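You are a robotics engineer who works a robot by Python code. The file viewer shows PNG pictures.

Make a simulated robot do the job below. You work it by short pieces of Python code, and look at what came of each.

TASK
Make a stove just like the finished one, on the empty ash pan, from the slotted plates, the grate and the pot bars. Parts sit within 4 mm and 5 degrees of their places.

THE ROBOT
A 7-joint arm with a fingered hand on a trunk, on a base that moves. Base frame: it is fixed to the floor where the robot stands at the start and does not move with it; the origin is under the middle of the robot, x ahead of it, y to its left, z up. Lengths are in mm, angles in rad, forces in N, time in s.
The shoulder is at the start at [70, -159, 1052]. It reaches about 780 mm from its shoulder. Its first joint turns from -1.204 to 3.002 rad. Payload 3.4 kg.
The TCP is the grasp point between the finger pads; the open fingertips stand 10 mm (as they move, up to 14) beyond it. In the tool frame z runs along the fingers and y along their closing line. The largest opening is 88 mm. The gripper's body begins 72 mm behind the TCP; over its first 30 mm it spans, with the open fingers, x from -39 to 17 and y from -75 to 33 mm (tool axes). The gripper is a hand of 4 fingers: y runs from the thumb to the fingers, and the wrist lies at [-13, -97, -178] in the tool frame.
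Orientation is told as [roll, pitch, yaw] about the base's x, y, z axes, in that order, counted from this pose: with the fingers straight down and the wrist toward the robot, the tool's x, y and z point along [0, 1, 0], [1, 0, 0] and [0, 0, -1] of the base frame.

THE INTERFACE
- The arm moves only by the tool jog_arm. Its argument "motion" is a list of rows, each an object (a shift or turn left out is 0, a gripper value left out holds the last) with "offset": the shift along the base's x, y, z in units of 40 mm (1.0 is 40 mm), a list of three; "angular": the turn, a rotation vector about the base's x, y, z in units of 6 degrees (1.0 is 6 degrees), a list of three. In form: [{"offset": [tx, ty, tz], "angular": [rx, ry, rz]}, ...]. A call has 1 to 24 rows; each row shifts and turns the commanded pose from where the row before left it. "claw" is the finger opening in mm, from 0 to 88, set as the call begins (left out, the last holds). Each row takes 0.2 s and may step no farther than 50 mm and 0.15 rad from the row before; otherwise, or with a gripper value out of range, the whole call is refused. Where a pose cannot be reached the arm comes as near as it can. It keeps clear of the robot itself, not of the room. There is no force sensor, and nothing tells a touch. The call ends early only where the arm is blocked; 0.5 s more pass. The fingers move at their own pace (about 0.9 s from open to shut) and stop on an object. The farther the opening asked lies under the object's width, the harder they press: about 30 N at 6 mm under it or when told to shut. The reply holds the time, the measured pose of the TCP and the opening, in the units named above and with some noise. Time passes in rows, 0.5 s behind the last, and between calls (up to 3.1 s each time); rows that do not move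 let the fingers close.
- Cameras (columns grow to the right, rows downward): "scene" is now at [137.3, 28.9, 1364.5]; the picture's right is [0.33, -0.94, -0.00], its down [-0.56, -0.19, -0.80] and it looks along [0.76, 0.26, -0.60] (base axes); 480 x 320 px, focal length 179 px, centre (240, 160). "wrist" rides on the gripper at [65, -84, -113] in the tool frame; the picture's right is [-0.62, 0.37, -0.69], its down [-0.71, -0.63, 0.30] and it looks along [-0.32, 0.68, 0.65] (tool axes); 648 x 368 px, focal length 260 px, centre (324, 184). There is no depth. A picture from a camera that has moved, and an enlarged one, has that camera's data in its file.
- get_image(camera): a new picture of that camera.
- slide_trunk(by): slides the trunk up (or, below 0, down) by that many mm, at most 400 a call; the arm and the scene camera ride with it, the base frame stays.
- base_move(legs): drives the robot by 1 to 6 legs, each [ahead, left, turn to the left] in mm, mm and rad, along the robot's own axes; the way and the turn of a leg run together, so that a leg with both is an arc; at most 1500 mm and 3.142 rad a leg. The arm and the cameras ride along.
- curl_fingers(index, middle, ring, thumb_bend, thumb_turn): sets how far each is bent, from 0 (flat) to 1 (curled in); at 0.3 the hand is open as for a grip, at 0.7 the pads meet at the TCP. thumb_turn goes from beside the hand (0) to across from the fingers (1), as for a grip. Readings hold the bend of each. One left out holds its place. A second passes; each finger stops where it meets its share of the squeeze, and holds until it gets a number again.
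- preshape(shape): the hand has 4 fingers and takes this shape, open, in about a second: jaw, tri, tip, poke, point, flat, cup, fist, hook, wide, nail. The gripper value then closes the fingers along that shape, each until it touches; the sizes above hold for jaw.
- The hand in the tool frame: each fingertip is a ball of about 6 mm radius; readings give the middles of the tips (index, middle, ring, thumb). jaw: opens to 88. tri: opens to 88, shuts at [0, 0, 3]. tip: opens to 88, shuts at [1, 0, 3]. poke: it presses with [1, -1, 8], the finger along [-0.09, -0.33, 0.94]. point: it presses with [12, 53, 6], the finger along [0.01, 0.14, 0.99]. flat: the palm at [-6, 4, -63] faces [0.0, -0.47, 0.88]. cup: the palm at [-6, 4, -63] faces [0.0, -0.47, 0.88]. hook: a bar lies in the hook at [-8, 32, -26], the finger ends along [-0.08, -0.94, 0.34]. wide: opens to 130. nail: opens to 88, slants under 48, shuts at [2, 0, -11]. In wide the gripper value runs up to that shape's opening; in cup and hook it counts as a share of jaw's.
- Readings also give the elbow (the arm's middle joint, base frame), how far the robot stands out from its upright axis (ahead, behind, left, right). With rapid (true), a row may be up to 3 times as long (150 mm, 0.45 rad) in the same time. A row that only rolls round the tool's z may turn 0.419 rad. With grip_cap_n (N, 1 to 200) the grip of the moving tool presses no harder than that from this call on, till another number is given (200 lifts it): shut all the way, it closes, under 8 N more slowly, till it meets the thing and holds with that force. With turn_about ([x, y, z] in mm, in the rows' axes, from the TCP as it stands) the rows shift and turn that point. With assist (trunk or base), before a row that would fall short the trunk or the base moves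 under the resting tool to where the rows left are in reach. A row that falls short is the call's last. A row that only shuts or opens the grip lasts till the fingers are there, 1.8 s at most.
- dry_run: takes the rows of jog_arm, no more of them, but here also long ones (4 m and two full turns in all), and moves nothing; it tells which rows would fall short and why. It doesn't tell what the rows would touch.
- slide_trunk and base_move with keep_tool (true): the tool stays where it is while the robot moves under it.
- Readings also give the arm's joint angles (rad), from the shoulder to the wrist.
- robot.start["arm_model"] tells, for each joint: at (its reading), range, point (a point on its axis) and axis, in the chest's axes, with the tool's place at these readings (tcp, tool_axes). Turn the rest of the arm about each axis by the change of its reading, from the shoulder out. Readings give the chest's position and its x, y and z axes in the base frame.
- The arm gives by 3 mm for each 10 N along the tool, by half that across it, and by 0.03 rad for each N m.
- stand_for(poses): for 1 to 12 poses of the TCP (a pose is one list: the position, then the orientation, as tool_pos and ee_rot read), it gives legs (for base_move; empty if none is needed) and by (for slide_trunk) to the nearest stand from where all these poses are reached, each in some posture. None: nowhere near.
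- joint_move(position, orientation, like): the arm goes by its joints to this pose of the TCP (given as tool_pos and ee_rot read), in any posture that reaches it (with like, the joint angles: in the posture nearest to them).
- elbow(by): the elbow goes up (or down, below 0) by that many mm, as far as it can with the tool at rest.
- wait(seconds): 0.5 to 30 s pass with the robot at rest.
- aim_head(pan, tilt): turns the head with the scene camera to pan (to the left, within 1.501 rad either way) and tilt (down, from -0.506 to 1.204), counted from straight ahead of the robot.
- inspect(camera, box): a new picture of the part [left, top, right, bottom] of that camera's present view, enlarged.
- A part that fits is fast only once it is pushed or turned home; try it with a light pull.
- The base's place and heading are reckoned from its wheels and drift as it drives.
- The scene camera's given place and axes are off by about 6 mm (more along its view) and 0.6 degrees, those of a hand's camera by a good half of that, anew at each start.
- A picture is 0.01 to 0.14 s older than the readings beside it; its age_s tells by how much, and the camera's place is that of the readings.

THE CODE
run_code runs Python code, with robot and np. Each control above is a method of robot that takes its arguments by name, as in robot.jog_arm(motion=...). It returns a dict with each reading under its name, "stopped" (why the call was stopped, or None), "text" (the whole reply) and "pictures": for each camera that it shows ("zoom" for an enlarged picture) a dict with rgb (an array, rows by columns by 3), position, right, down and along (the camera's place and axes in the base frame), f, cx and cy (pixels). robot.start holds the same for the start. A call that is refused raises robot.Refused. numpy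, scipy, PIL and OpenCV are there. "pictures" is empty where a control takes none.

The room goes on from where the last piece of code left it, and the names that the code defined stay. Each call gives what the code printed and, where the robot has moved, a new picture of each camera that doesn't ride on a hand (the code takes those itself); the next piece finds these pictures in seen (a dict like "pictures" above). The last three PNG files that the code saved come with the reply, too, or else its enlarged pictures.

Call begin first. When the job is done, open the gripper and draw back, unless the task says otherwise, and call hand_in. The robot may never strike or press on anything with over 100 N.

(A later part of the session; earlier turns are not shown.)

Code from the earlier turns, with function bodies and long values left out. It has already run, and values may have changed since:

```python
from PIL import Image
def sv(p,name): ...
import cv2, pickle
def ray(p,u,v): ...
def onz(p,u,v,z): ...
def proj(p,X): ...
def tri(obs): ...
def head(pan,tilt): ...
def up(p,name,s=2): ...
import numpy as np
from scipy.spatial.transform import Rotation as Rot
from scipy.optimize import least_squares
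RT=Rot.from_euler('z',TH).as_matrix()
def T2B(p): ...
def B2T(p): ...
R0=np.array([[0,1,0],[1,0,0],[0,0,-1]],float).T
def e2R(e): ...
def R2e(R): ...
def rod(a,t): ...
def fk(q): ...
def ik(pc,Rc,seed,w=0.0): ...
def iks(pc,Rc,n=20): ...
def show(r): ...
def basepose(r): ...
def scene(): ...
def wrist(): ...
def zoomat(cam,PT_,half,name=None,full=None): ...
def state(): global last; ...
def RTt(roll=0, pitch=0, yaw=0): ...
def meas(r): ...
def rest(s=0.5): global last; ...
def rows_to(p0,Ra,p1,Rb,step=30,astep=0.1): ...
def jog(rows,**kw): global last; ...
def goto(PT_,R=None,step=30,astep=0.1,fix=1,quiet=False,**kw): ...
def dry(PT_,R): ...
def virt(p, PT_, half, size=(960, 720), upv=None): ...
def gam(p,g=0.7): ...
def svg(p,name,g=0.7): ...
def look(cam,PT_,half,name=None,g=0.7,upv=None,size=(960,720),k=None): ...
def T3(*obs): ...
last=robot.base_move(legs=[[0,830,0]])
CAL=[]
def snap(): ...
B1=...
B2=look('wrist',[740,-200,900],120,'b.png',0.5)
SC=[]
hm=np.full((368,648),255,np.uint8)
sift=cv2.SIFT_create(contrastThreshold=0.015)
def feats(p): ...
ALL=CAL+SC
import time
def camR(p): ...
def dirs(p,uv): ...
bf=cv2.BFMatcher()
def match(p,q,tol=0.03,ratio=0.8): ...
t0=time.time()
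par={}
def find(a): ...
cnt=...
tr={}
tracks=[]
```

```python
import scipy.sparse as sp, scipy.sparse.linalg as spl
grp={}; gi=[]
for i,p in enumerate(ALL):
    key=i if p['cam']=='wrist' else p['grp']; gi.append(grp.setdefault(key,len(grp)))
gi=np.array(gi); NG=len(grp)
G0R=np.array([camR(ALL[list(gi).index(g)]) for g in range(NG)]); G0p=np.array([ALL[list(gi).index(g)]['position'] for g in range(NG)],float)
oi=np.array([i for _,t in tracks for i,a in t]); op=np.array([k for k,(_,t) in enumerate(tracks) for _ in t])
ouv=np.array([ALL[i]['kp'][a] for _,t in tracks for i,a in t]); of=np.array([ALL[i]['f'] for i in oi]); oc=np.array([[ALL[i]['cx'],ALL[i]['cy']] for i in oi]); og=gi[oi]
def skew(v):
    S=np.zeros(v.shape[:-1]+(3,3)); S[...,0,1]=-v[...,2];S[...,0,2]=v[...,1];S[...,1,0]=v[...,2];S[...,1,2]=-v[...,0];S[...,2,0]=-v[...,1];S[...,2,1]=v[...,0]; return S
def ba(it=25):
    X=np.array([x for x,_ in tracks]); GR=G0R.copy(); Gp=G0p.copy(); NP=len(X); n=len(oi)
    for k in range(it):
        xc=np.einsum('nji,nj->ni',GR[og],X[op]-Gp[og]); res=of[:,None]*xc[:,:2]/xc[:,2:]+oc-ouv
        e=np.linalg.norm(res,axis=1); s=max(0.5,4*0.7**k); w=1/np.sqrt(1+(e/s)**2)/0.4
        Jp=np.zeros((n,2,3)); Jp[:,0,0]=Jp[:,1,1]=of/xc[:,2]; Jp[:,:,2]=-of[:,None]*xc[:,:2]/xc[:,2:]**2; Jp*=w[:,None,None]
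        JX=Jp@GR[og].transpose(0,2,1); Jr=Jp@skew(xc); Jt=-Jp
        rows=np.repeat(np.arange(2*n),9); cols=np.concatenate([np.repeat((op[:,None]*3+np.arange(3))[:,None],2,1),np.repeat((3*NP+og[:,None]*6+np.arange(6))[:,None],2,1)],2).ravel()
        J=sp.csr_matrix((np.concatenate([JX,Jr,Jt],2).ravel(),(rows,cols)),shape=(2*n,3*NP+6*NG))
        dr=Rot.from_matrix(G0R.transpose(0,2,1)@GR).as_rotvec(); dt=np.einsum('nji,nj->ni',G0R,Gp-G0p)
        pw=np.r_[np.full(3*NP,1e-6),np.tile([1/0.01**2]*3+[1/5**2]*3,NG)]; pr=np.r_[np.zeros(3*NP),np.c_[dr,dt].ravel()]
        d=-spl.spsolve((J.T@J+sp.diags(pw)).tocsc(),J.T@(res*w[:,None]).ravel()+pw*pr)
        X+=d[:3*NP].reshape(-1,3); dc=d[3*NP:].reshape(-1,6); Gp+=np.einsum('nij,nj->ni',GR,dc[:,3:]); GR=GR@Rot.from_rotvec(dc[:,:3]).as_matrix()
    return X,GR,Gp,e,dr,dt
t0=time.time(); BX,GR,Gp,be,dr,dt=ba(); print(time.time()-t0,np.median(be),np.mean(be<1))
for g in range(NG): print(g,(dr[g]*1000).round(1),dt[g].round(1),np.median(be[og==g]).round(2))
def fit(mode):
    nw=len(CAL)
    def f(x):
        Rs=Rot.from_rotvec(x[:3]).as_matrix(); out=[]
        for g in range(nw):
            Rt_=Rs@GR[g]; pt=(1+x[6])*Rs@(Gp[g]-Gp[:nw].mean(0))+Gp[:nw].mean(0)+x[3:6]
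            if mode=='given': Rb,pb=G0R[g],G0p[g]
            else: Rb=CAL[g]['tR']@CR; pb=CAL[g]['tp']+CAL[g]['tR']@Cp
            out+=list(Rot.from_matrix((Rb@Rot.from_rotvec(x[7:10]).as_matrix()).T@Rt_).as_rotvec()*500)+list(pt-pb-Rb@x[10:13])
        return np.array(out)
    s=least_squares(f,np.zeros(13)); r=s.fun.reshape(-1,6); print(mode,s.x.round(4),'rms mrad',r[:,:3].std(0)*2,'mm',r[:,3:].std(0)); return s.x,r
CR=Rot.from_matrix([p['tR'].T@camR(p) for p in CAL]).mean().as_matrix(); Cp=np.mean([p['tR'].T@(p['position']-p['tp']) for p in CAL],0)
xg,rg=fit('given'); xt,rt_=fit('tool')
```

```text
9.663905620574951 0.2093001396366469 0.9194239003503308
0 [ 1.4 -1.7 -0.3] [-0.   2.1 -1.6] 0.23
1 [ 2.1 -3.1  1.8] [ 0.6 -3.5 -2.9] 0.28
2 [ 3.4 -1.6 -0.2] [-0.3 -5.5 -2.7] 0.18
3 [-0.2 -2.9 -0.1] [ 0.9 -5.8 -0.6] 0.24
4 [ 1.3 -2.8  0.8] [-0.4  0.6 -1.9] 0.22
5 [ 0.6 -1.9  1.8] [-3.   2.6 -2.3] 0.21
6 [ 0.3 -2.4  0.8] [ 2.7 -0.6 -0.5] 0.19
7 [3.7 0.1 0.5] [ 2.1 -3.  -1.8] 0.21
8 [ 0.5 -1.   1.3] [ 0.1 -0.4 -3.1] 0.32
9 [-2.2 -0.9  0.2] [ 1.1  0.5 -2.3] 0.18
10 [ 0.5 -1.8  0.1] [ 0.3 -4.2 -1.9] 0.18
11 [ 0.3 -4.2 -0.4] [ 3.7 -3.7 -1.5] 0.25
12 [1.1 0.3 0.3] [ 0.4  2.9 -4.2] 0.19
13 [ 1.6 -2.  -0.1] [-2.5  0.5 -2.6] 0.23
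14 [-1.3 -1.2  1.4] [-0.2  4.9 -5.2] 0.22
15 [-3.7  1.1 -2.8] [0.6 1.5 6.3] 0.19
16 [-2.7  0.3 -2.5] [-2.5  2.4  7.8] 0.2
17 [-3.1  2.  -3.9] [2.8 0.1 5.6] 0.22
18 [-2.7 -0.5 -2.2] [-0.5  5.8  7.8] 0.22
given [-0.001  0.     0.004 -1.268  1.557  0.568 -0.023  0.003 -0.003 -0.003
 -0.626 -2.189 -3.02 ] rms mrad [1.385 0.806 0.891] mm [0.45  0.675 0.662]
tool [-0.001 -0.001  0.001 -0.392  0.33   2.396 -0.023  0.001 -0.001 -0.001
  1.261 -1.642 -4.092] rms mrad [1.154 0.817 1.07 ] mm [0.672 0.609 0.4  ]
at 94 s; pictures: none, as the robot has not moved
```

```python
nw=len(CAL)
def avgpose(p,a=0.5):
    Rb=p['tR']@CR; pb=p['tp']+p['tR']@Cp; Rg=camR(p)
    return Rg@Rot.from_rotvec(a*Rot.from_matrix(Rg.T@Rb).as_rotvec()).as_matrix(), (1-a)*np.array(p['position'])+a*pb
def fit2(a):
    def f(x):
        Rs=Rot.from_rotvec(x[:3]).as_matrix(); out=[]
        for g in range(nw):
            Rt_=Rs@GR[g]; pt=(1+x[6])*Rs@(Gp[g]-Gp[:nw].mean(0))+Gp[:nw].mean(0)+x[3:6]
            Rb,pb=avgpose(CAL[g],a)
            out+=list(Rot.from_matrix((Rb@Rot.from_rotvec(x[7:10]).as_matrix()).T@Rt_).as_rotvec()*500)+list(pt-pb-Rb@x[10:13])
        return np.array(out)
    s=least_squares(f,np.zeros(13)); r=s.fun.reshape(-1,6); print(a,s.x.round(4),'rms mrad',r[:,:3].std(0)*2,'mm',r[:,3:].std(0)); 
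    cov=np.linalg.inv(s.jac.T@s.jac)*r.var(); print('  sd',np.sqrt(np.diag(cov)).round(4)); return s.x,r
for a in (0,0.5,1): x,r_=fit2(a)
x,r_=fit2(0.5)
Rs=Rot.from_rotvec(x[:3]).as_matrix(); mu=Gp[:nw].mean(0)
sim=lambda P:(1+x[6])*(P-mu)@Rs.T+mu+x[3:6]
for g in range(nw,NG): print((Rot.from_matrix(G0R[g].T@Rs@GR[g]).as_rotvec()*1000).round(1),(G0R[g].T@(sim(Gp[g])-G0p[g])).round(1))
MX=B2T(sim(BX)); h,e_=np.histogram(MX[:,2],np.arange(815,860,1.)); print(list(zip(e_,h)))
print(CR,Cp)
for i in range(6):
    r=rest(); p=wrist(); print(r['tool_pos'],r['ee_rot'],p['position'],r['joint angles'],r['chest position'])
```

```text
0 [-0.001  0.     0.004 -1.268  1.557  0.568 -0.023  0.003 -0.003 -0.003
 -0.626 -2.189 -3.02 ] rms mrad [1.385 0.806 0.891] mm [0.45  0.675 0.662]
  sd [0.    0.001 0.001 0.248 0.274 0.888 0.001 0.001 0.001 0.001 0.644 0.258
 0.673]
0.5 [-0.001 -0.001  0.002 -0.829  0.943  1.484 -0.023  0.002 -0.002 -0.002
  0.319 -1.916 -3.557] rms mrad [1.096 0.578 0.793] mm [0.397 0.607 0.379]
  sd [0.    0.    0.001 0.196 0.217 0.702 0.001 0.001 0.    0.001 0.509 0.204
 0.532]
1 [-0.001 -0.001  0.001 -0.392  0.33   2.396 -0.023  0.001 -0.001 -0.001
  1.261 -1.642 -4.092] rms mrad [1.154 0.817 1.07 ] mm [0.672 0.609 0.4  ]
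  sd [0.    0.001 0.001 0.237 0.262 0.848 0.001 0.001 0.001 0.001 0.615 0.246
 0.643]
0.5 [-0.001 -0.001  0.002 -0.829  0.943  1.484 -0.023  0.002 -0.002 -0.002
  0.319 -1.916 -3.557] rms mrad [1.096 0.578 0.793] mm [0.397 0.607 0.379]
  sd [0.    0.    0.001 0.196 0.217 0.702 0.001 0.001 0.    0.001 0.509 0.204
 0.532]
[-3.5  0.2 -5.1] [ 3.6  0.9 13.2]
[-2.9 -0.3 -5. ] [ 3.   1.6 13.4]
[-2.6  0.6 -5.9] [ 3.8  1.  13. ]
[-2.6 -0.5 -4.7] [ 3.4  2.3 13.5]
[(np.float64(815.0), np.int64(7)), (np.float64(816.0), np.int64(7)), (np.float64(817.0), np.int64(9)), (np.float64(818.0), np.int64(18)), (np.float64(819.0), np.int64(39)), (np.float64(820.0), np.int64(112)), (np.float64(821.0), np.int64(56)), (np.float64(822.0), np.int64(28)), (np.float64(823.0), np.int64(23)), (np.float64(824.0), np.int64(21)), (np.float64(825.0), np.int64(12)), (np.float64(826.0), np.int64(8)), (np.float64(827.0), np.int64(9)), (np.float64(828.0), np.int64(11)), (np.float64(829.0), np.int64(8)), (np.float64(830.0), np.int64(12)), (np.float64(831.0), np.int64(12)), (np.float64(832.0), np.int64(11)), (np.float64(833.0), np.int64(8)), (np.float64(834.0), np.int64(9)), (np.float64(835.0), np.int64(6)), (np.float64(836.0), np.int64(7)), (np.float64(837.0), np.int64(5)), (np.float64(838.0), np.int64(14)), (np.float64(839.0), np.int64(6)), (np.float64(840.0), np.int64(0)), (np.float64(841.0), np.int64(3)), (np.float64(842.0), np.int64(3)), (np.float64(843.0), np.int64(7)), (np.float64(844.0), np.int64(3)), (np.float64(845.0), np.int64(3)), (np.float64(846.0), np.int64(8)), (np.float64(847.0), np.int64(7)), (np.float64(848.0), np.int64(3)), (np.float64(849.0), np.int64(17)), (np.float64(850.0), np.int64(6)), (np.float64(851.0), np.int64(5)), (np.float64(852.0), np.int64(10)), (np.float64(853.0), np.int64(9)),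 (np.float64(854.0), np.int64(8)), (np.float64(855.0), np.int64(7)), (np.float64(856.0), np.int64(10)), (np.float64(857.0), np.int64(3)), (np.float64(858.0), np.int64(3))]
[[-0.62  -0.714 -0.324]
 [ 0.368 -0.63   0.684]
 [-0.693  0.304  0.654]] [  66.192  -84.285 -111.875]
[774.2, -174.3, 1179.6] [-0.004, 0.001, 0.272] [ 676.6 -133.1 1292.7] [2.199, 1.826, 1.562, 1.792, -1.581, -1.546, -0.03] [292.0, 167.9, 1215.3]
[774.2, -174.3, 1179.6] [-0.004, 0.001, 0.272] [ 676.6 -133.1 1292.7] [2.199, 1.826, 1.562, 1.792, -1.581, -1.546, -0.03] [292.0, 167.9, 1215.3]
[774.2, -174.3, 1179.6] [-0.004, 0.001, 0.272] [ 676.6 -133.1 1292.7] [2.199, 1.826, 1.562, 1.792, -1.581, -1.546, -0.03] [292.0, 167.9, 1215.3]
[774.2, -174.3, 1179.6] [-0.004, 0.001, 0.272] [ 676.6 -133.1 1292.7] [2.199, 1.826, 1.562, 1.792, -1.581, -1.546, -0.03] [292.0, 167.9, 1215.3]
[774.2, -174.3, 1179.6] [-0.004, 0.001, 0.272] [ 676.6 -133.1 1292.7] [2.199, 1.826, 1.562, 1.792, -1.581, -1.546, -0.03] [292.0, 167.9, 1215.3]
[774.2, -174.3, 1179.6] [-0.004, 0.001, 0.272] [ 676.6 -133.1 1292.7] [2.199, 1.826, 1.562, 1.792, -1.581, -1.546, -0.03] [292.0, 167.9, 1215.3]
at 97 s; pictures: scene
```

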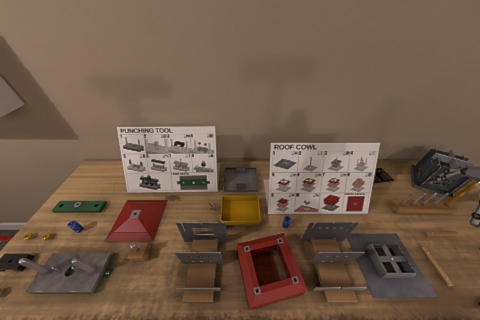

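```python
WC_r=Rot.from_rotvec(x[7:10]).as_matrix(); WC_t=x[10:13].copy()
SC_r=Rot.from_rotvec([-0.0029,0,-0.0052]).as_matrix(); SC_t=np.array([3.45,1.45,13.3])
good=np.array([np.max(be[op==k])<1.0 for k in range(len(tracks))])
MAPX=[];MAPD=[]
for k,(_,t) in enumerate(tracks):
    if good[k]:
        for i,a in t: MAPX.append(MX[k]); MAPD.append(ALL[i]['des'][a])
MAPX=np.array(MAPX);MAPD=np.array(MAPD); print(good.sum(),len(MAPX))
# table = RD @ base + tD
RD=RT.T.copy(); tD=np.zeros(3)
def B2T(p): return np.asarray(p,float)@RD.T+tD
def T2B(p): return (np.asarray(p,float)-tD)@RD
def RTt(roll=0,pitch=0,yaw=0): return Rot.from_euler('xyz',[roll,pitch,yaw],degrees=True).as_matrix()@R0
def meas(r=None):
    r=r or last; return B2T(r['tool_pos']),RD@e2R(r['ee_rot'])
def eul(R): return np.degrees(R2e(R))
def show(r=None):
    r=r or last; p,R=meas(r); x,y,h=r['robot x, y, heading']
    print('stop:',r['stopped'],'T',p.round(1),'rpy',eul(R).round(2),'gap',r['finger_gap'],'q',np.round(r['joint angles'],2),'elb',B2T(r['elbow']).round(),'base',B2T([x,y,0])[:2].round(),round(np.degrees(h+np.arctan2(RD[1,0],RD[0,0])),1),'cz',r['chest position'][2])
def fixcam(p,cam):
    q=dict(p); Rg=camR(p); pg=np.array(p['position'],float)
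    if cam=='wrist':
        q['tp']=np.array(last['tool_pos']); q['tR']=e2R(last['ee_rot']); Rb,pb=avgpose(q,0.5)
        Rn=Rb@WC_r; pn=pb+Rb@WC_t
        q['tR']=RD@Rb@CR.T; q['tp']=B2T(pb)-q['tR']@Cp
    else: Rn=Rg@SC_r; pn=pg+Rg@SC_t
    Rn=RD@Rn; q.update(position=B2T(pn),right=Rn[:,0],down=Rn[:,1],along=Rn[:,2],cam=cam); return q
def scene(): return fixcam(robot.get_image(camera='scene')['pictures']['scene'],'scene')
def wrist(): return fixcam(robot.get_image(camera='wrist')['pictures']['wrist'],'wrist')
def zoomat(cam,P,half,full=None):
    p=full or (scene() if cam=='scene' else wrist()); H,W=p['rgb'].shape[:2]
    u,v=proj(p,P); dv=np.asarray(P)-p['position']; d=dv@p['along']
    hh=min(max(half*p['f']/d*np.linalg.norm(dv)/d,H/12),H/2); hw=hh*W/H
    u=np.clip(u,hw,W-hw);v=np.clip(v,hh,H-hh)
    return fixcam(robot.inspect(camera=cam,box=[float(u-hw),float(v-hh),float(u+hw),float(v+hh)])['pictures']['zoom'],cam)
def virt(p,P,half,size=(960,720),upv=None):
    o=np.array(p['position'],float); a=np.asarray(P,float)-o; d=np.linalg.norm(a); a/=d
    upv=np.array([0,0,1.]) if upv is None else np.array(upv,float)
    rt=np.cross(a,upv); rt/=np.linalg.norm(rt); dn=np.cross(a,rt); f=size[1]/2*d/half
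    K2=np.array([[f,0,size[0]/2-.5],[0,f,size[1]/2-.5],[0,0,1]]);K1=np.array([[p['f'],0,p['cx']-.5],[0,p['f'],p['cy']-.5],[0,0,1]])
    Hm=K1@np.array([p['right'],p['down'],p['along']])@np.array([rt,dn,a]).T@np.linalg.inv(K2)
    im=cv2.warpPerspective(np.asarray(p['rgb']).astype(np.uint8),Hm,size,flags=cv2.INTER_CUBIC|cv2.WARP_INVERSE_MAP)
    return dict(rgb=im,position=o,right=rt,down=dn,along=a,f=f,cx=size[0]/2,cy=size[1]/2,cam=p['cam'],tp=p.get('tp'),tR=p.get('tR'))
def look(cam,P,half,name=None,g=0.6,upv=None,size=(960,720),k=None):
    k=k or (1.1 if cam=='scene' else 1.35)
    z=zoomat(cam,P,half*k); v=virt(z,P,half,size,upv); v['src']=z
    if name: svg(v,name,g)
    return v
def T3(*obs):
    X,e=tri(obs); return X.round(1),e
def rows_to(p0,Ra,p1,Rb,step=30,astep=0.1):
    dp=(p1-p0)@RD; rv=Rot.from_matrix(Rb@Ra.T).as_rotvec()@RD
    n=int(max(1,np.ceil(np.linalg.norm(dp)/step),np.ceil(np.linalg.norm(rv)/astep)))
    return [dict(offset=[float(x) for x in dp/n/40],angular=[float(x) for x in np.degrees(rv)/n/6]) for i in range(n)]
def goto(P,R=None,step=30,astep=0.1,fix=1,quiet=False,**kw):
    p0,Ra=meas(); p1=np.array(P,float); R=Ra if R is None else R
    r=jog(rows_to(p0,Ra,p1,R,step,astep),**kw)
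    for k in range(fix):
        if r['stopped']: break
        p0,Ra=meas(r)
        if np.linalg.norm(p1-p0)<0.8 and Rot.from_matrix(R@Ra.T).magnitude()<0.006: break
        r=jog(rows_to(p0,Ra,p1,R,step,astep))
    if not quiet: show(r)
    return r
def rel(d,rv=(0,0,0),step=10,astep=0.05,quiet=False,**kw):
    r=jog(rows_to(np.zeros(3),np.eye(3),np.array(d,float),Rot.from_rotvec(np.radians(rv)).as_matrix(),step,astep),**kw)
    if not quiet: show(r)
    return r
def dry(P,R):
    p0,Ra=meas(); return robot.dry_run(motion=rows_to(p0,Ra,np.array(P,float),R,60,0.2)[:24])['text'].split('\nfingertips')[0]
def head(pan,tilt):
    global last
    last=robot.aim_head(pan=float(pan),tilt=float(tilt)); return last
def headat(P):
    c=np.array(last['chest position']); h=last['robot x, y, heading'][2]; d=T2B(P)-(c+[60*np.cos(h),60*np.sin(h),305])
    pan=(np.arctan2(d[1],d[0])-h+np.pi)%(2*np.pi)-np.pi
    return head(np.clip(pan,-1.49,1.49),np.clip(np.arctan2(-d[2],np.hypot(d[0],d[1])),-0.5,1.2))
def localize(pics,apply=True):
    global RD,tD
    data=[]
    for p in pics:
        feats(p); m=bf.match(p['des'],MAPD); m=[a for a in m if a.distance<0.38]
        uv=p['kp'][[a.queryIdx for a in m]]; X=MAPX[[a.trainIdx for a in m]]
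        e=np.linalg.norm(proj(p,X)-uv,axis=1)/p['f']; k=e<0.12; data.append((p,uv[k],X[k]))
    c=np.array([900.,0,0])
    def f(x):
        Rz=Rot.from_euler('z',x[0]/500).as_matrix()
        return np.concatenate([(proj(p,(X-c-[x[1],x[2],0])@Rz+c)-uv).ravel() for p,uv,X in data])
    x=np.zeros(3)
    for s in (10,3,1,0.5): x=least_squares(f,x,loss='cauchy',f_scale=s).x
    e=np.linalg.norm(f(x).reshape(-1,2),axis=1)
    print('localize: dyaw %.2f deg, d %.1f %.1f; inliers %d of %d, med %.2f'%(np.degrees(x[0]/500),x[1],x[2],(e<1.5).sum(),len(e),np.median(e[e<3])))
    if apply and (e<1.5).sum()>40:
        Rz=Rot.from_euler('z',x[0]/500).as_matrix(); RD=Rz@RD; tD=Rz@(tD-c)+c+[x[1],x[2],0]
def loc(apply=True,spots=([1050,350,950],[930,-200,950],[750,50,860])):
    full=scene(); ps=[]
    for P in spots:
        u,v=proj(full,P)
        if (np.array(P)-full['position'])@full['along']>100 and 0<u<480 and 0<v<320: ps.append(zoomat('scene',P,260,full))
    localize(ps,apply)
show(); loc(False); localize([wrist()],False)
L2=look('scene',[700,210,900],130,'a.png',upv=[1,0,0]); R2=look('scene',[700,-210,900],130,'b.png',upv=[1,0,0]); P2=look('scene',[1090,90,830],90,'c.png',upv=[1,0,0])
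```

```text
1245 7379
stop: None T [ 697.8 -378.  1179.6] rpy [-0.23  0.06 -0.17] gap 87.7 q [ 2.2   1.83  1.56  1.79 -1.58 -1.55 -0.03] elb [ 367. -349. 1189.] base [327.  86.] 0.3 cz 1215.3
localize: dyaw 0.00 deg, d 0.1 -0.1; inliers 1104 of 1264, med 0.21
localize: dyaw 0.06 deg, d -0.6 -0.4; inliers 226 of 247, med 0.36
at 97 s; pictures: a.png, b.png, c.png
```

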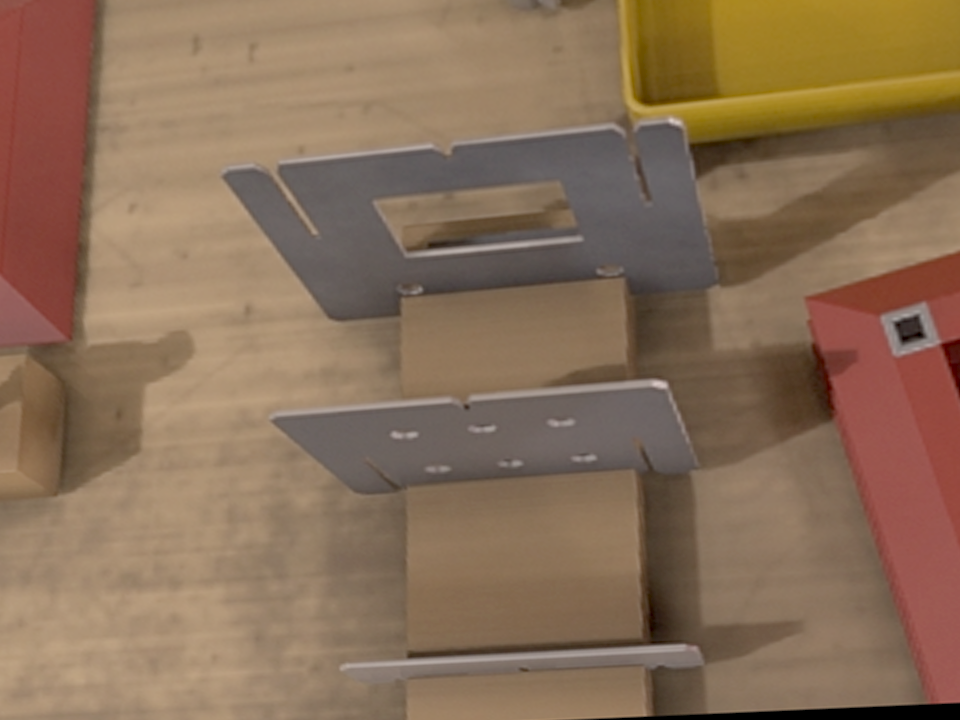

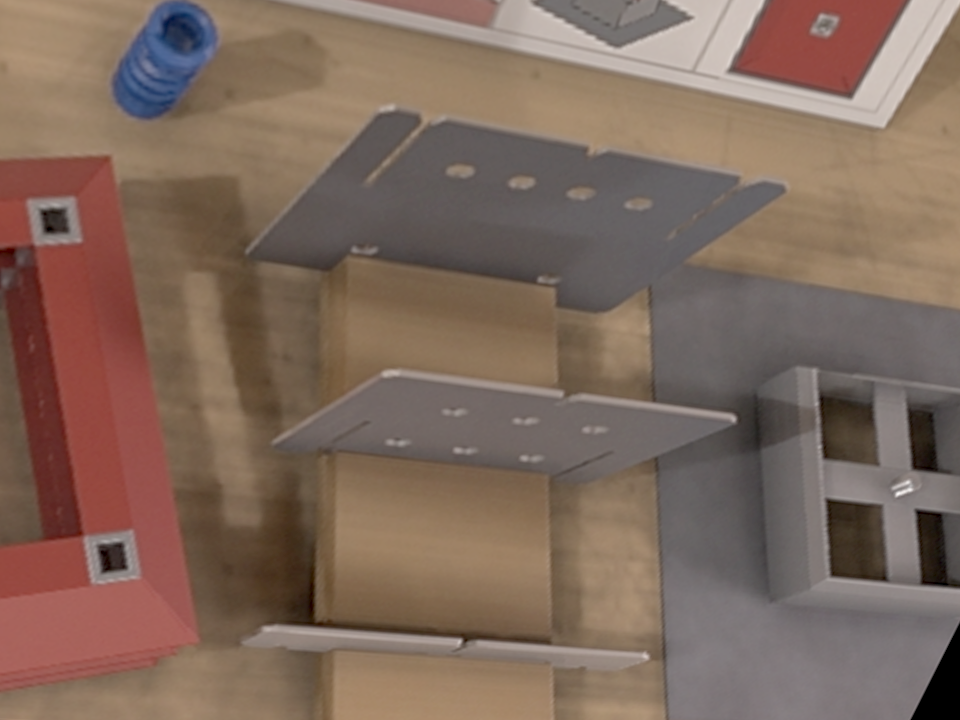

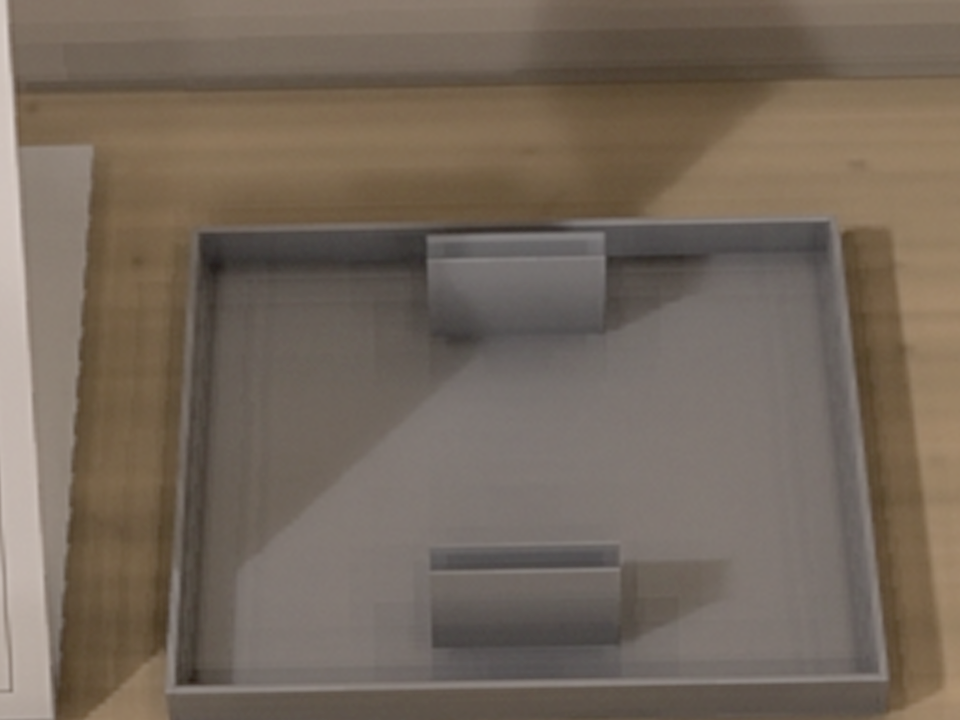

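```python
def fixold(p,cam='wrist'):
    q=dict(p)
    if cam=='wrist':
        Rb,pb=avgpose(p,0.5) if 'tp' in p else (camR(p),np.array(p['position'],float))
        Rn=Rb@WC_r; pn=pb+Rb@WC_t
    else: Rn=camR(p)@SC_r; pn=p['position']+camR(p)@SC_t
    Rn=RT.T@Rn; q.update(position=RT.T@pn,right=Rn[:,0],down=Rn[:,1],along=Rn[:,2],cam=cam); return q
C=[fixold(p) for p in CAL]
print('RbTL',T3((C[1],379,79),(C[7],286,88),(C[5],405,87)))
print('RbBL',T3((C[1],229,192),(C[7],201,249),(C[5],207,101)))
print('LbTR',T3((C[2],422,111),(C[4],437,96)))
print('LbBR',T3((C[2],265,168),(C[4],288,117),(C[7],112,128)))
for n,(u,v) in dict(FL=(168,689),FR=(888,679),BL=(194,229),BR=(835,218)).items(): print(n,onz(P2,u,v,834).round(1))
goto([850,-30,1150],RTt(0,10,10))
print(dry([980,30,1060],RTt(0,10,0)))
goto([980,30,1060],RTt(0,10,0))
P3=look('wrist',[1085,90,830],90,'a.png',upv=[1,0,0]); up(wrist(),'b.png',1)
```

```text
RbTL (array([1018.1,  -34.1, 1086. ]), [array([-0.1,  0.3]), array([ 0.7, -0.4]), array([-0.3, -0.4])])
RbBL (array([869.3, -35.2, 827.9]), [array([ 0.3, -0.7]), array([0.5, 0.6]), array([-0.4, -0.4])])
LbTR (array([1134.4,  192. , 1084.8]), [array([ 0.5, -0.2]), array([-0.5,  0.1])])
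LbBR (array([987.4, 193.5, 818.8]), [array([ 0.7, -0.1]), array([-0.7,  0.5]), array([-1.2, -0.4])])
FL [984.9 161.7 834. ]
FR [985.9  -3.8 834. ]
BL [1132.9  163.5  834. ]
BR [1134.5   -1.3  834. ]
stop: None T [ 850.9  -30.7 1150.4] rpy [ 0.17 10.03 10.03] gap 87.7 q [ 1.95  0.85  1.5   1.74 -1.6  -1.38  0.74] elb [ 593. -265. 1290.] base [327.  86.] 0.3 cz 1213.0
every row is in reach
stop: None T [ 980.6   30.9 1060.3] rpy [ 0.06 10.03  0.11] gap 87.7 q [ 1.74  0.34  1.39  1.02 -1.68 -1.19  0.73] elb [ 670. -141. 1256.] base [327.  86.] 0.3 cz 1212.3
at 104 s; pictures: scene, a.png, b.png
```

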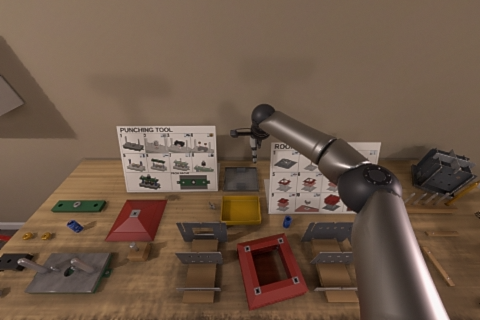

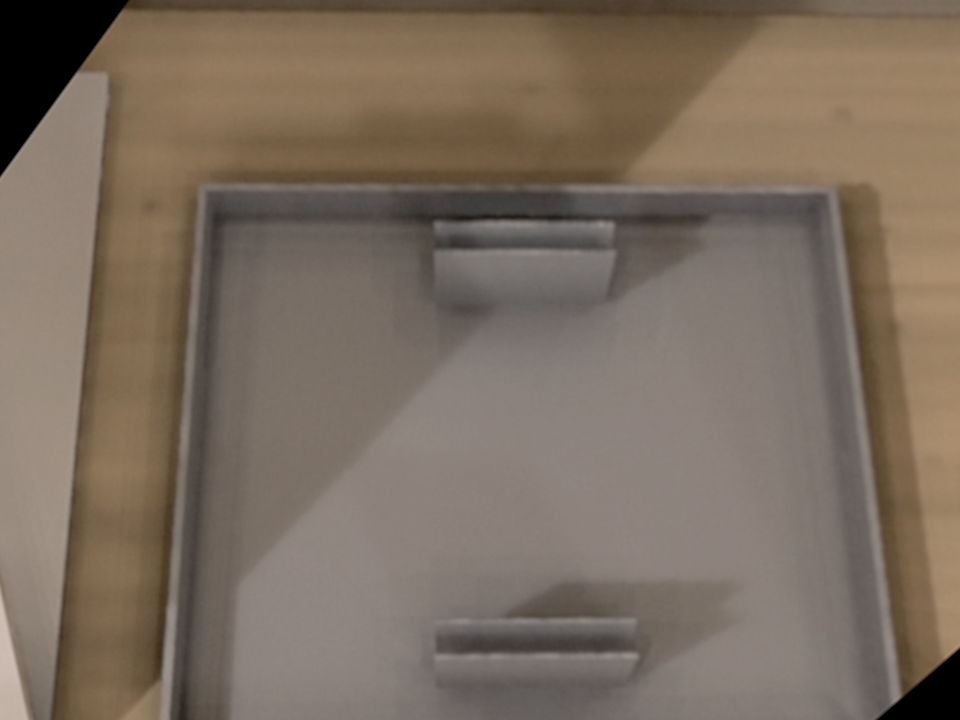

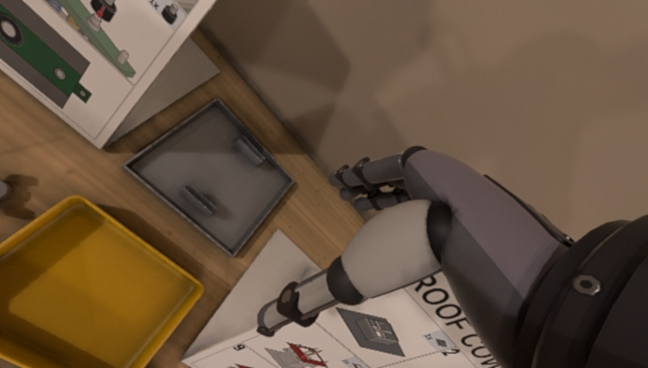

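```python
for k,(a,b) in dict(BL=((194,229),(200,185)),BR=((835,218),(836,188)),fcoL=((427,236),(434,222)),fcoR=((605,233),(615,222)),fciL=((428,259),(434,250)),fciR=((605,256),(616,250)),
   nciL=((430,547),(436,621)),nciR=((619,543),(637,619)),ncoL=((430,571),(435,656)),ncoR=((620,567),(639,654)),ncbL=((432,648),(435,686)),ncbR=((620,644),(632,684)),fcbL=((430,335),(435,307)),fcbR=((604,332),(608,304))).items():
    print(k,T3((P2,*a),(P3,*b)))
print(dry([1020,60,960],RTt(0,10,0)))
goto([1020,60,960],RTt(0,10,0))
P4=look('wrist',[1060,80,835],90,'a.png',upv=[1,0,0])
P5=look('wrist',[1011,80,845],30,'b.png',upv=[1,0,0])
```

```text
BL (array([1132. ,  163. ,  834.8]), [array([1.6, 0.4]), array([-1.6, -0.4])])
BR (array([1131.3,   -1.5,  837.9]), [array([ 2.4, -1.8]), array([-2.5,  1.6])])
fcoL (array([1111.2,  102.4,  852.9]), [array([ 2.1, -0.2]), array([-2.1,  0.1])])
fcoR (array([1111.8,   58. ,  852.9]), [array([ 1.8, -0.7]), array([-1.9,  0.6])])
fciL (array([1103.7,  102.2,  852.4]), [array([ 1.7, -0.1]), array([-1.7,  0.1])])
fciR (array([1104.1,   58.1,  852.7]), [array([ 2.1, -0.8]), array([-2.2,  0.7])])
nciL (array([1011.7,  100.7,  851.9]), [array([ 2.3, -0.1]), array([-2.4,  0.1])])
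nciR (array([1012.3,   56.9,  852.2]), [array([ 2.6, -0.7]), array([-2.8,  0.6])])
ncoL (array([1003.7,  100.7,  853. ]), [array([ 1.8, -0.1]), array([-2. ,  0.1])])
ncoR (array([1004.3,   57. ,  853.3]), [array([ 2.5, -0.6]), array([-2.7,  0.6])])
ncbL (array([1004.4,  100.8,  823.4]), [array([ 2.4, -0.1]), array([-2.5,  0.1])])
ncbR (array([1004.7,   55.8,  824.4]), [array([ 5.4, -1.3]), array([-5.6,  1.1])])
fcbL (array([1100.8,  102. ,  827.7]), [array([ 2.4, -0.2]), array([-2.4,  0.2])])
fcbR (array([1102.7,   57.8,  826.5]), [array([ 3.4, -1.1]), array([-3.4,  0.9])])
every row is in reach
stop: None T [1022.3   60.9  961.1] rpy [-0.29  9.97 -0.06] gap 87.7 q [ 1.48 -0.05  1.42  0.31 -1.66 -1.    0.44] elb [ 674.  -27. 1188.] base [327.  86.] 0.3 cz 1218.2
at 106 s; pictures: scene, a.png, b.png
```

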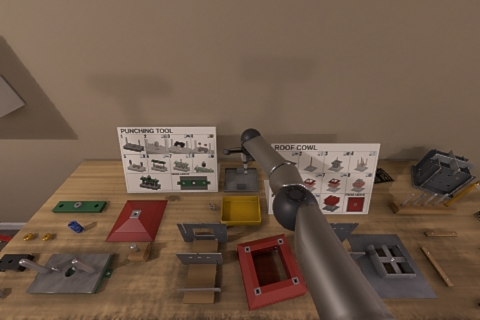

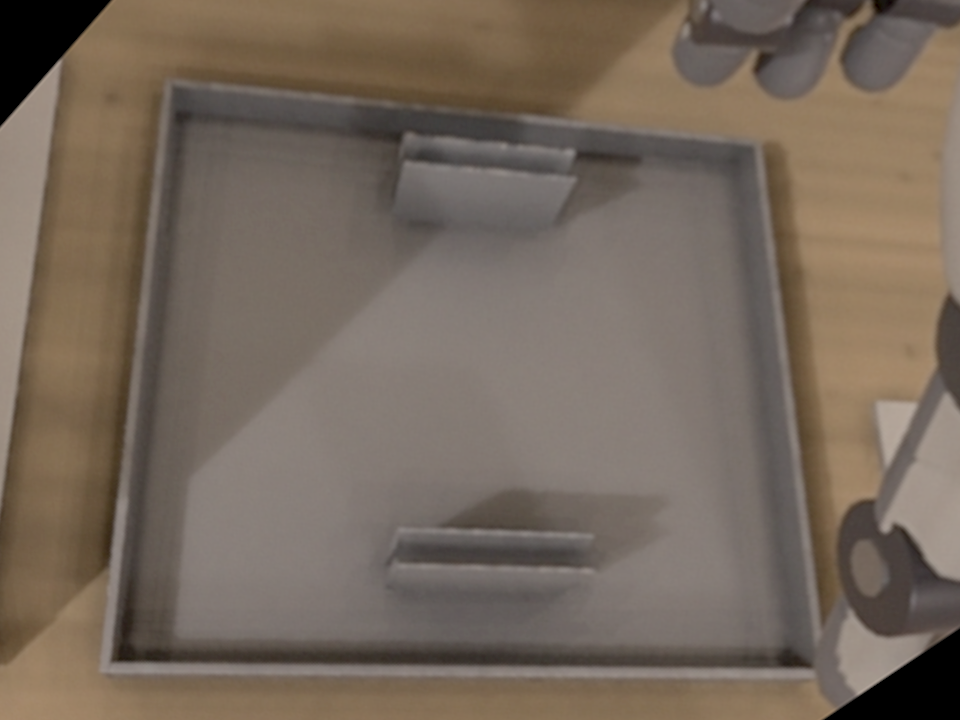

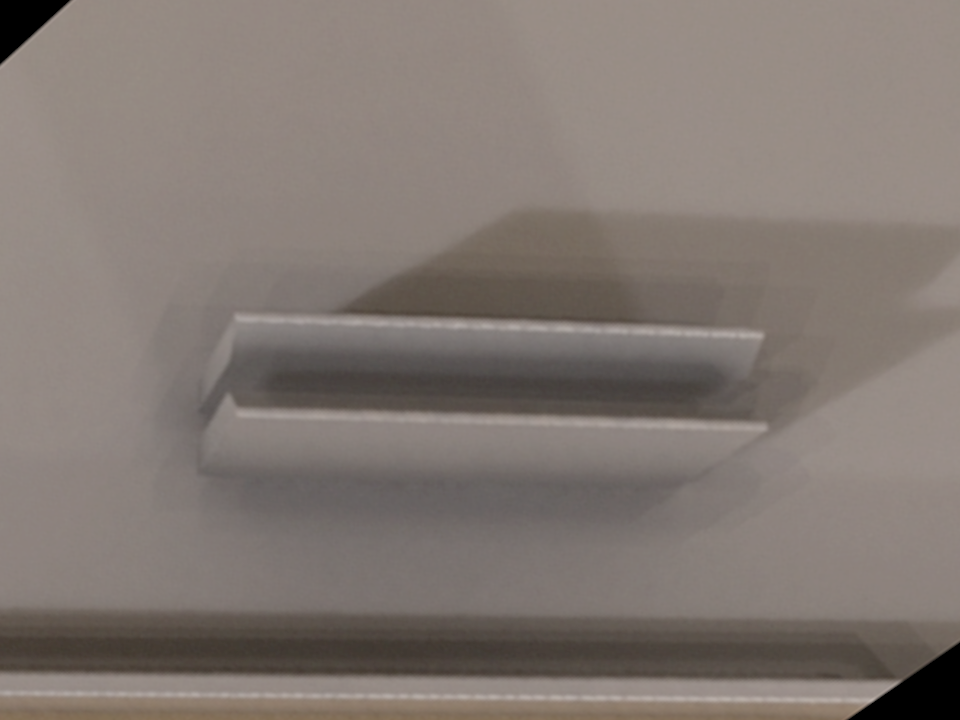

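```python
for k,(a,b,c) in dict(BL=((194,229),(200,185),(165,80)),BR=((835,218),(836,188),(763,144)),fcoL=((427,236),(434,222),(404,134)),fcoR=((605,233),(615,222),(575,152)),fciL=((428,259),(434,250),(403,161)),fciR=((605,256),(616,250),(578,178)),
   nciL=((430,547),(436,621),(398,529)),nciR=((619,543),(637,619),(594,536)),ncoL=((430,571),(435,656),(396,564)),ncoR=((620,567),(639,654),(596,570))).items():
    print(k,T3((P2,*a),(P3,*b),(P4,*c)))
print(T3((P2,168,689),(P4,104,670)))
goto([960,50,1080],RTt(0,10,0),fix=0,quiet=True)
goto([800,100,1130],RTt(0,0,0),fix=0,quiet=True)
print(dry([690,150,1060],RTt(0,0,10)))
goto([690,150,1060],RTt(0,0,10))
L3=look('wrist',[740,205,900],100,'a.png'); up(wrist(),'c.png',1)
L4=look('wrist',[640,205,880],110,'b.png',upv=[1,0,0])
```

```text
BL (array([1132.3,  163.3,  834.5]), [array([0.7, 0.4]), array([-2.4, -0.9]), array([1.7, 0.7])])
BR (array([1131.3,   -1.5,  837.9]), [array([ 2.4, -1.8]), array([-2.5,  1.6]), array([-0. ,  0.1])])
fcoL (array([1112.2,  102.5,  851.8]), [array([ 1.7, -0. ]), array([-2.6, -1.1]), array([0.7, 1.2])])
fcoR (array([1112.8,   58.1,  851.6]), [array([1.6, 0. ]), array([-2.7, -0.3]), array([1. , 0.3])])
fciL (array([1104.8,  102.3,  851.1]), [array([1.1, 0.2]), array([-2.4, -1.3]), array([1.2, 1.2])])
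fciR (array([1104.4,   58.1,  852.4]), [array([ 2.3, -1. ]), array([-2.2, -0. ]), array([-0.2,  1. ])])
nciL (array([1012.3,  100.9,  850.9]), [array([1.5, 0.5]), array([-3.4, -1.3]), array([1.8, 0.9])])
nciR (array([1012.7,   57. ,  851.6]), [array([ 2.3, -0.2]), array([-3.4, -0.2]), array([0.9, 0.3])])
ncoL (array([1004.5,  101. ,  851.7]), [array([0.6, 0.8]), array([-3.4, -1.8]), array([2.8, 1.1])])
ncoR (array([1004.8,   57. ,  852.4]), [array([2.2, 0. ]), array([-3.6, -0.7]), array([1.3, 0.7])])
(array([983.1, 161.1, 836.3]), [array([1.4, 0.1]), array([-1.6, -0.1])])
every row is in reach
stop: None T [ 689.4  149.7 1060.1] rpy [ 0.23  0.4  10.14] gap 87.7 q [ 1.93  0.42  1.38  2.33 -2.   -1.43  1.81] elb [ 651. -160. 1309.] base [327.  86.] 0.3 cz 1216.3
at 113 s; pictures: scene, a.png, c.png, b.png
```

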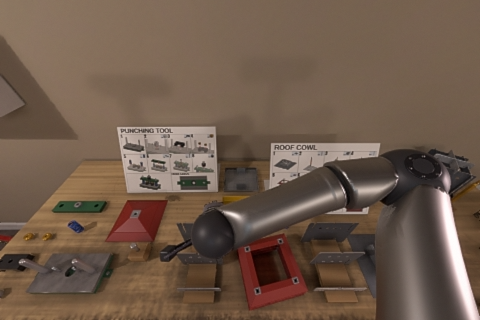

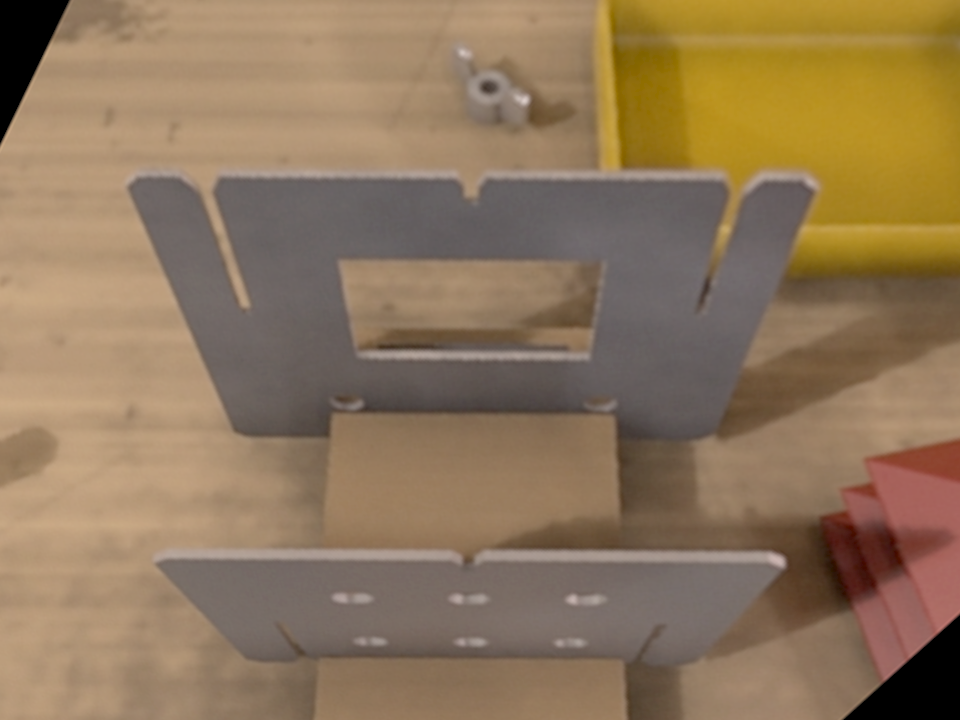

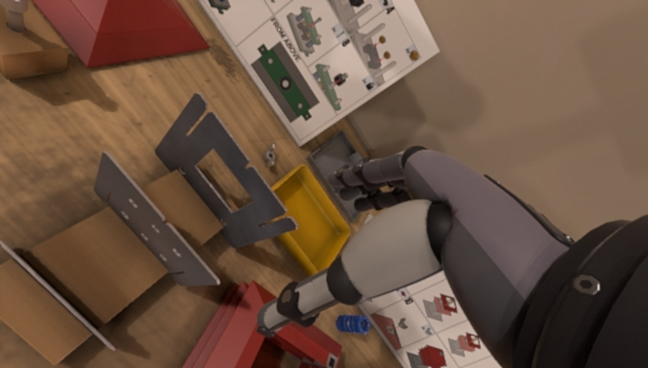

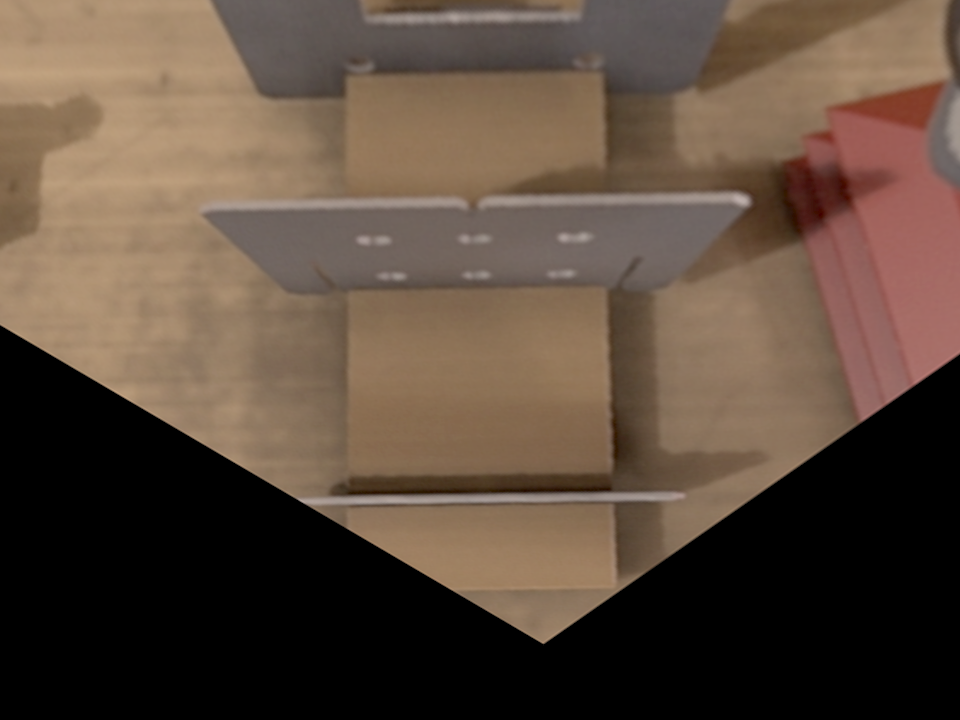

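```python
def fixvirt(v,old,new):
    Rc=camR(new)@camR(old).T; q=dict(v); q.update(position=new['position'],right=Rc@v['right'],down=Rc@v['down'],along=Rc@v['along']); return q
B1f=fixvirt(B1,CAL[9],C[9]); B2f=fixvirt(B2,CAL[11],C[11])
print('door TL',T3((L2,228,168),(L3,137,175),(B1f,739,127)))
print('door TR',T3((L2,677,120),(L3,807,174),(B1f,375,466)))
print('door notchL',T3((L2,432,147),(L3,456,175),(B1f,584,274)))
print('door notchR',T3((L2,456,145),(L3,487,175),(B1f,561,294)))
print('door winTL',T3((L2,373,200),(L3,338,259)))
print('door winTR',T3((L2,562,181),(L3,606,261)))
print('door winBL',T3((L2,407,256),(L3,357,358)))
print('door winBR',T3((L2,583,240),(L3,591,361)))
print('door slotL',T3((L2,317,236),(L3,247,309)))
print('door BL',T3((L2,337,320),(L3,243,435)))
print('side TL',T3((L2,276,414),(L3,165,554),(B1f,513,54)))
print('side TR',T3((L2,659,382),(L3,773,556),(B1f,222,292)))
print('side notchL',T3((L2,452,400),(L3,452,555),(B1f,386,157)))
print('side notchR',T3((L2,474,398),(L3,483,555),(B1f,364,173)))
print('side BL',T3((L2,360,492),(L3,253,661)))
print('bar R',T3((L2,695,648),(L4,678,496),(B1f,150,284)))
print('back TL',T3((R2,386,108),(B2f,631,380)))
print('back notchL',T3((R2,589,147),(B2f,386,292)))
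print('back notchR',T3((R2,612,151),(B2f,367,284)))
print('rside TL',T3((R2,391,372),(B2f,672,176)))
print('rside TR',T3((R2,730,415),(B2f,303,54)))
print('rbar L',T3((R2,267,627),(B2f,720,157)))
print('rbar R',T3((R2,644,653),(B2f,379,46)))
print('ledge',T3((B2f,318,391),(C[6],150,184+736-736+9)))
```

```text
door TL (array([751.1, 284. , 967.9]), [array([0.8, 1.9]), array([ 0.1, -2.1]), array([ 1. , -0.3])])
door TR (array([753.2, 130.5, 968.7]), [array([-3.8, -0.1]), array([-0.2, -0.3]), array([-3.9,  3. ])])
door notchL (array([752.3, 211.9, 968.2]), [array([ 0.2, -0.4]), array([-4.9, -2.1]), array([-3.8,  1.9])])
door notchR (array([752.2, 203.8, 967.8]), [array([-0.1, -0. ]), array([-0.7, -0.4]), array([-0.6,  0.3])])
door winTL (array([751.5, 241.9, 932.8]), [array([0.6, 0.4]), array([-0.7, -0.7])])
door winTR (array([751.2, 173.2, 934.4]), [array([0.4, 0.7]), array([-0.5, -1. ])])
door winBL (array([751.3, 242.3, 880.3]), [array([1.4, 1.9]), array([-1.5, -2.6])])
door winBR (array([748.4, 173.1, 886.9]), [array([1.1, 2.7]), array([-1. , -3.6])])
door slotL (array([750.5, 269.9, 908.4]), [array([1.1, 0.6]), array([-1.4, -1. ])])
door BL (array([749. , 285.9, 827.1]), [array([0.8, 1.4]), array([-0.8, -1.8])])
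side TL (array([669.1, 271.3, 943.1]), [array([1.3, 1.6]), array([ 0.2, -1.9]), array([ 1. , -0.8])])
side TR (array([670.9, 141.4, 944.4]), [array([-1.7,  1. ]), array([-1.4, -2.5]), array([-2.6,  1.3])])
side notchL (array([669.8, 210.3, 944.3]), [array([-0.7,  0.4]), array([-3.1, -2.6]), array([-2.8,  1.3])])
side notchR (array([669.7, 202.6, 944.2]), [array([0. , 1.3]), array([ 2. , -1.2]), array([ 1.3, -0.5])])
side BL (array([668.1, 268.8, 848.7]), [array([-0.8,  1. ]), array([ 1.2, -1.3])])
bar R (array([600. , 142.1, 858.8]), [array([-4. ,  1.2]), array([-0.7, -2.5]), array([-4.,  2.])])
back TL (array([ 757.3, -145.3,  966. ]), [array([2.9, 1.3]), array([2.7, 2.6])])
back notchL (array([ 758.4, -219.9,  966.6]), [array([0.5, 0.1]), array([0.4, 0.4])])
back notchR (array([ 758.1, -226.9,  967.8]), [array([-3. , -0.8]), array([-2.8, -2.6])])
rside TL (array([ 675. , -158.3,  942.6]), [array([2.7, 1. ]), array([2.1, 2. ])])
rside TR (array([ 677.5, -288.2,  943.3]), [array([1.4, 0.2]), array([1.2, 1.1])])
rbar L (array([ 604.3, -149.1,  858. ]), [array([4.9, 1.8]), array([3.3, 3.1])])
rbar R (array([ 607.2, -299. ,  859.3]), [array([0.3, 0.1]), array([0.2, 0.2])])
ledge (array([ 781.4, -218.1,  957.3]), [array([ 43. , -15.1]), array([14.5, -4. ])])
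at 113 s; pictures: none, as the robot has not moved
```

```python
from PIL import ImageDraw
YAW=0.7
def ortho(p,O,ex,ey,xr,yr,s=5,g=0.55,grid=10):
    p=p.get('src',p)
    xs=np.arange(xr[0],xr[1],1/s)+.5/s; ys=np.arange(yr[1],yr[0],-1/s)-.5/s
    X=np.array(O,float)+xs[None,:,None]*np.array(ex,float)+ys[:,None,None]*np.array(ey,float)
    uv=(proj(p,X)-0.5).astype(np.float32); im=cv2.remap(gam(p,g),uv[...,0],uv[...,1],cv2.INTER_CUBIC)
    im=Image.fromarray(im); d=ImageDraw.Draw(im)
    if grid:
        for x in range(int(np.ceil(xr[0]/grid))*grid,int(xr[1])+1,grid):
            for y in range(int(np.ceil(yr[0]/grid))*grid,int(yr[1])+1,grid):
                u,v=(x-xr[0])*s,(yr[1]-y)*s; d.rectangle([u-1,v-1,u,v],fill=(0,255,0))
            if x%(2*grid)==0: d.text(((x-xr[0])*s-4,0),str(x),fill=(255,255,0))
        for y in range(int(np.ceil(yr[0]/grid))*grid,int(yr[1])+1,grid): d.text((0,(yr[1]-y)*s-5),str(y),fill=(255,255,0))
    return im
def hcat(ims,name):
    W=sum(i.width for i in ims);H=max(i.height for i in ims);o=Image.new('RGB',(W,H));x=0
    for i in ims:o.paste(i,(x,0));x+=i.width
    o.save(name)
cy_,sy_=np.cos(np.radians(YAW)),np.sin(np.radians(YAW))
eU=np.array([cy_,sy_,0]);eV=np.array([-sy_,cy_,0]);eZ=np.array([0,0,1.])
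ortho(L3,[750.7,207.3,0],-eV,eZ,(-90,90),(815,975)).save('a.png')
B1s=fixold(B1['src']); B2s=fixold(B2['src'])
ortho(B1s,[671.3,206.3,0],eV,eZ,(-90,90),(815,955)).save('b.png')
ortho(B2s,[678,-223.3,0],eV,eZ,(-90,90),(815,955)).save('c.png')
```

```text
at 113 s; pictures: a.png, b.png, c.png
```

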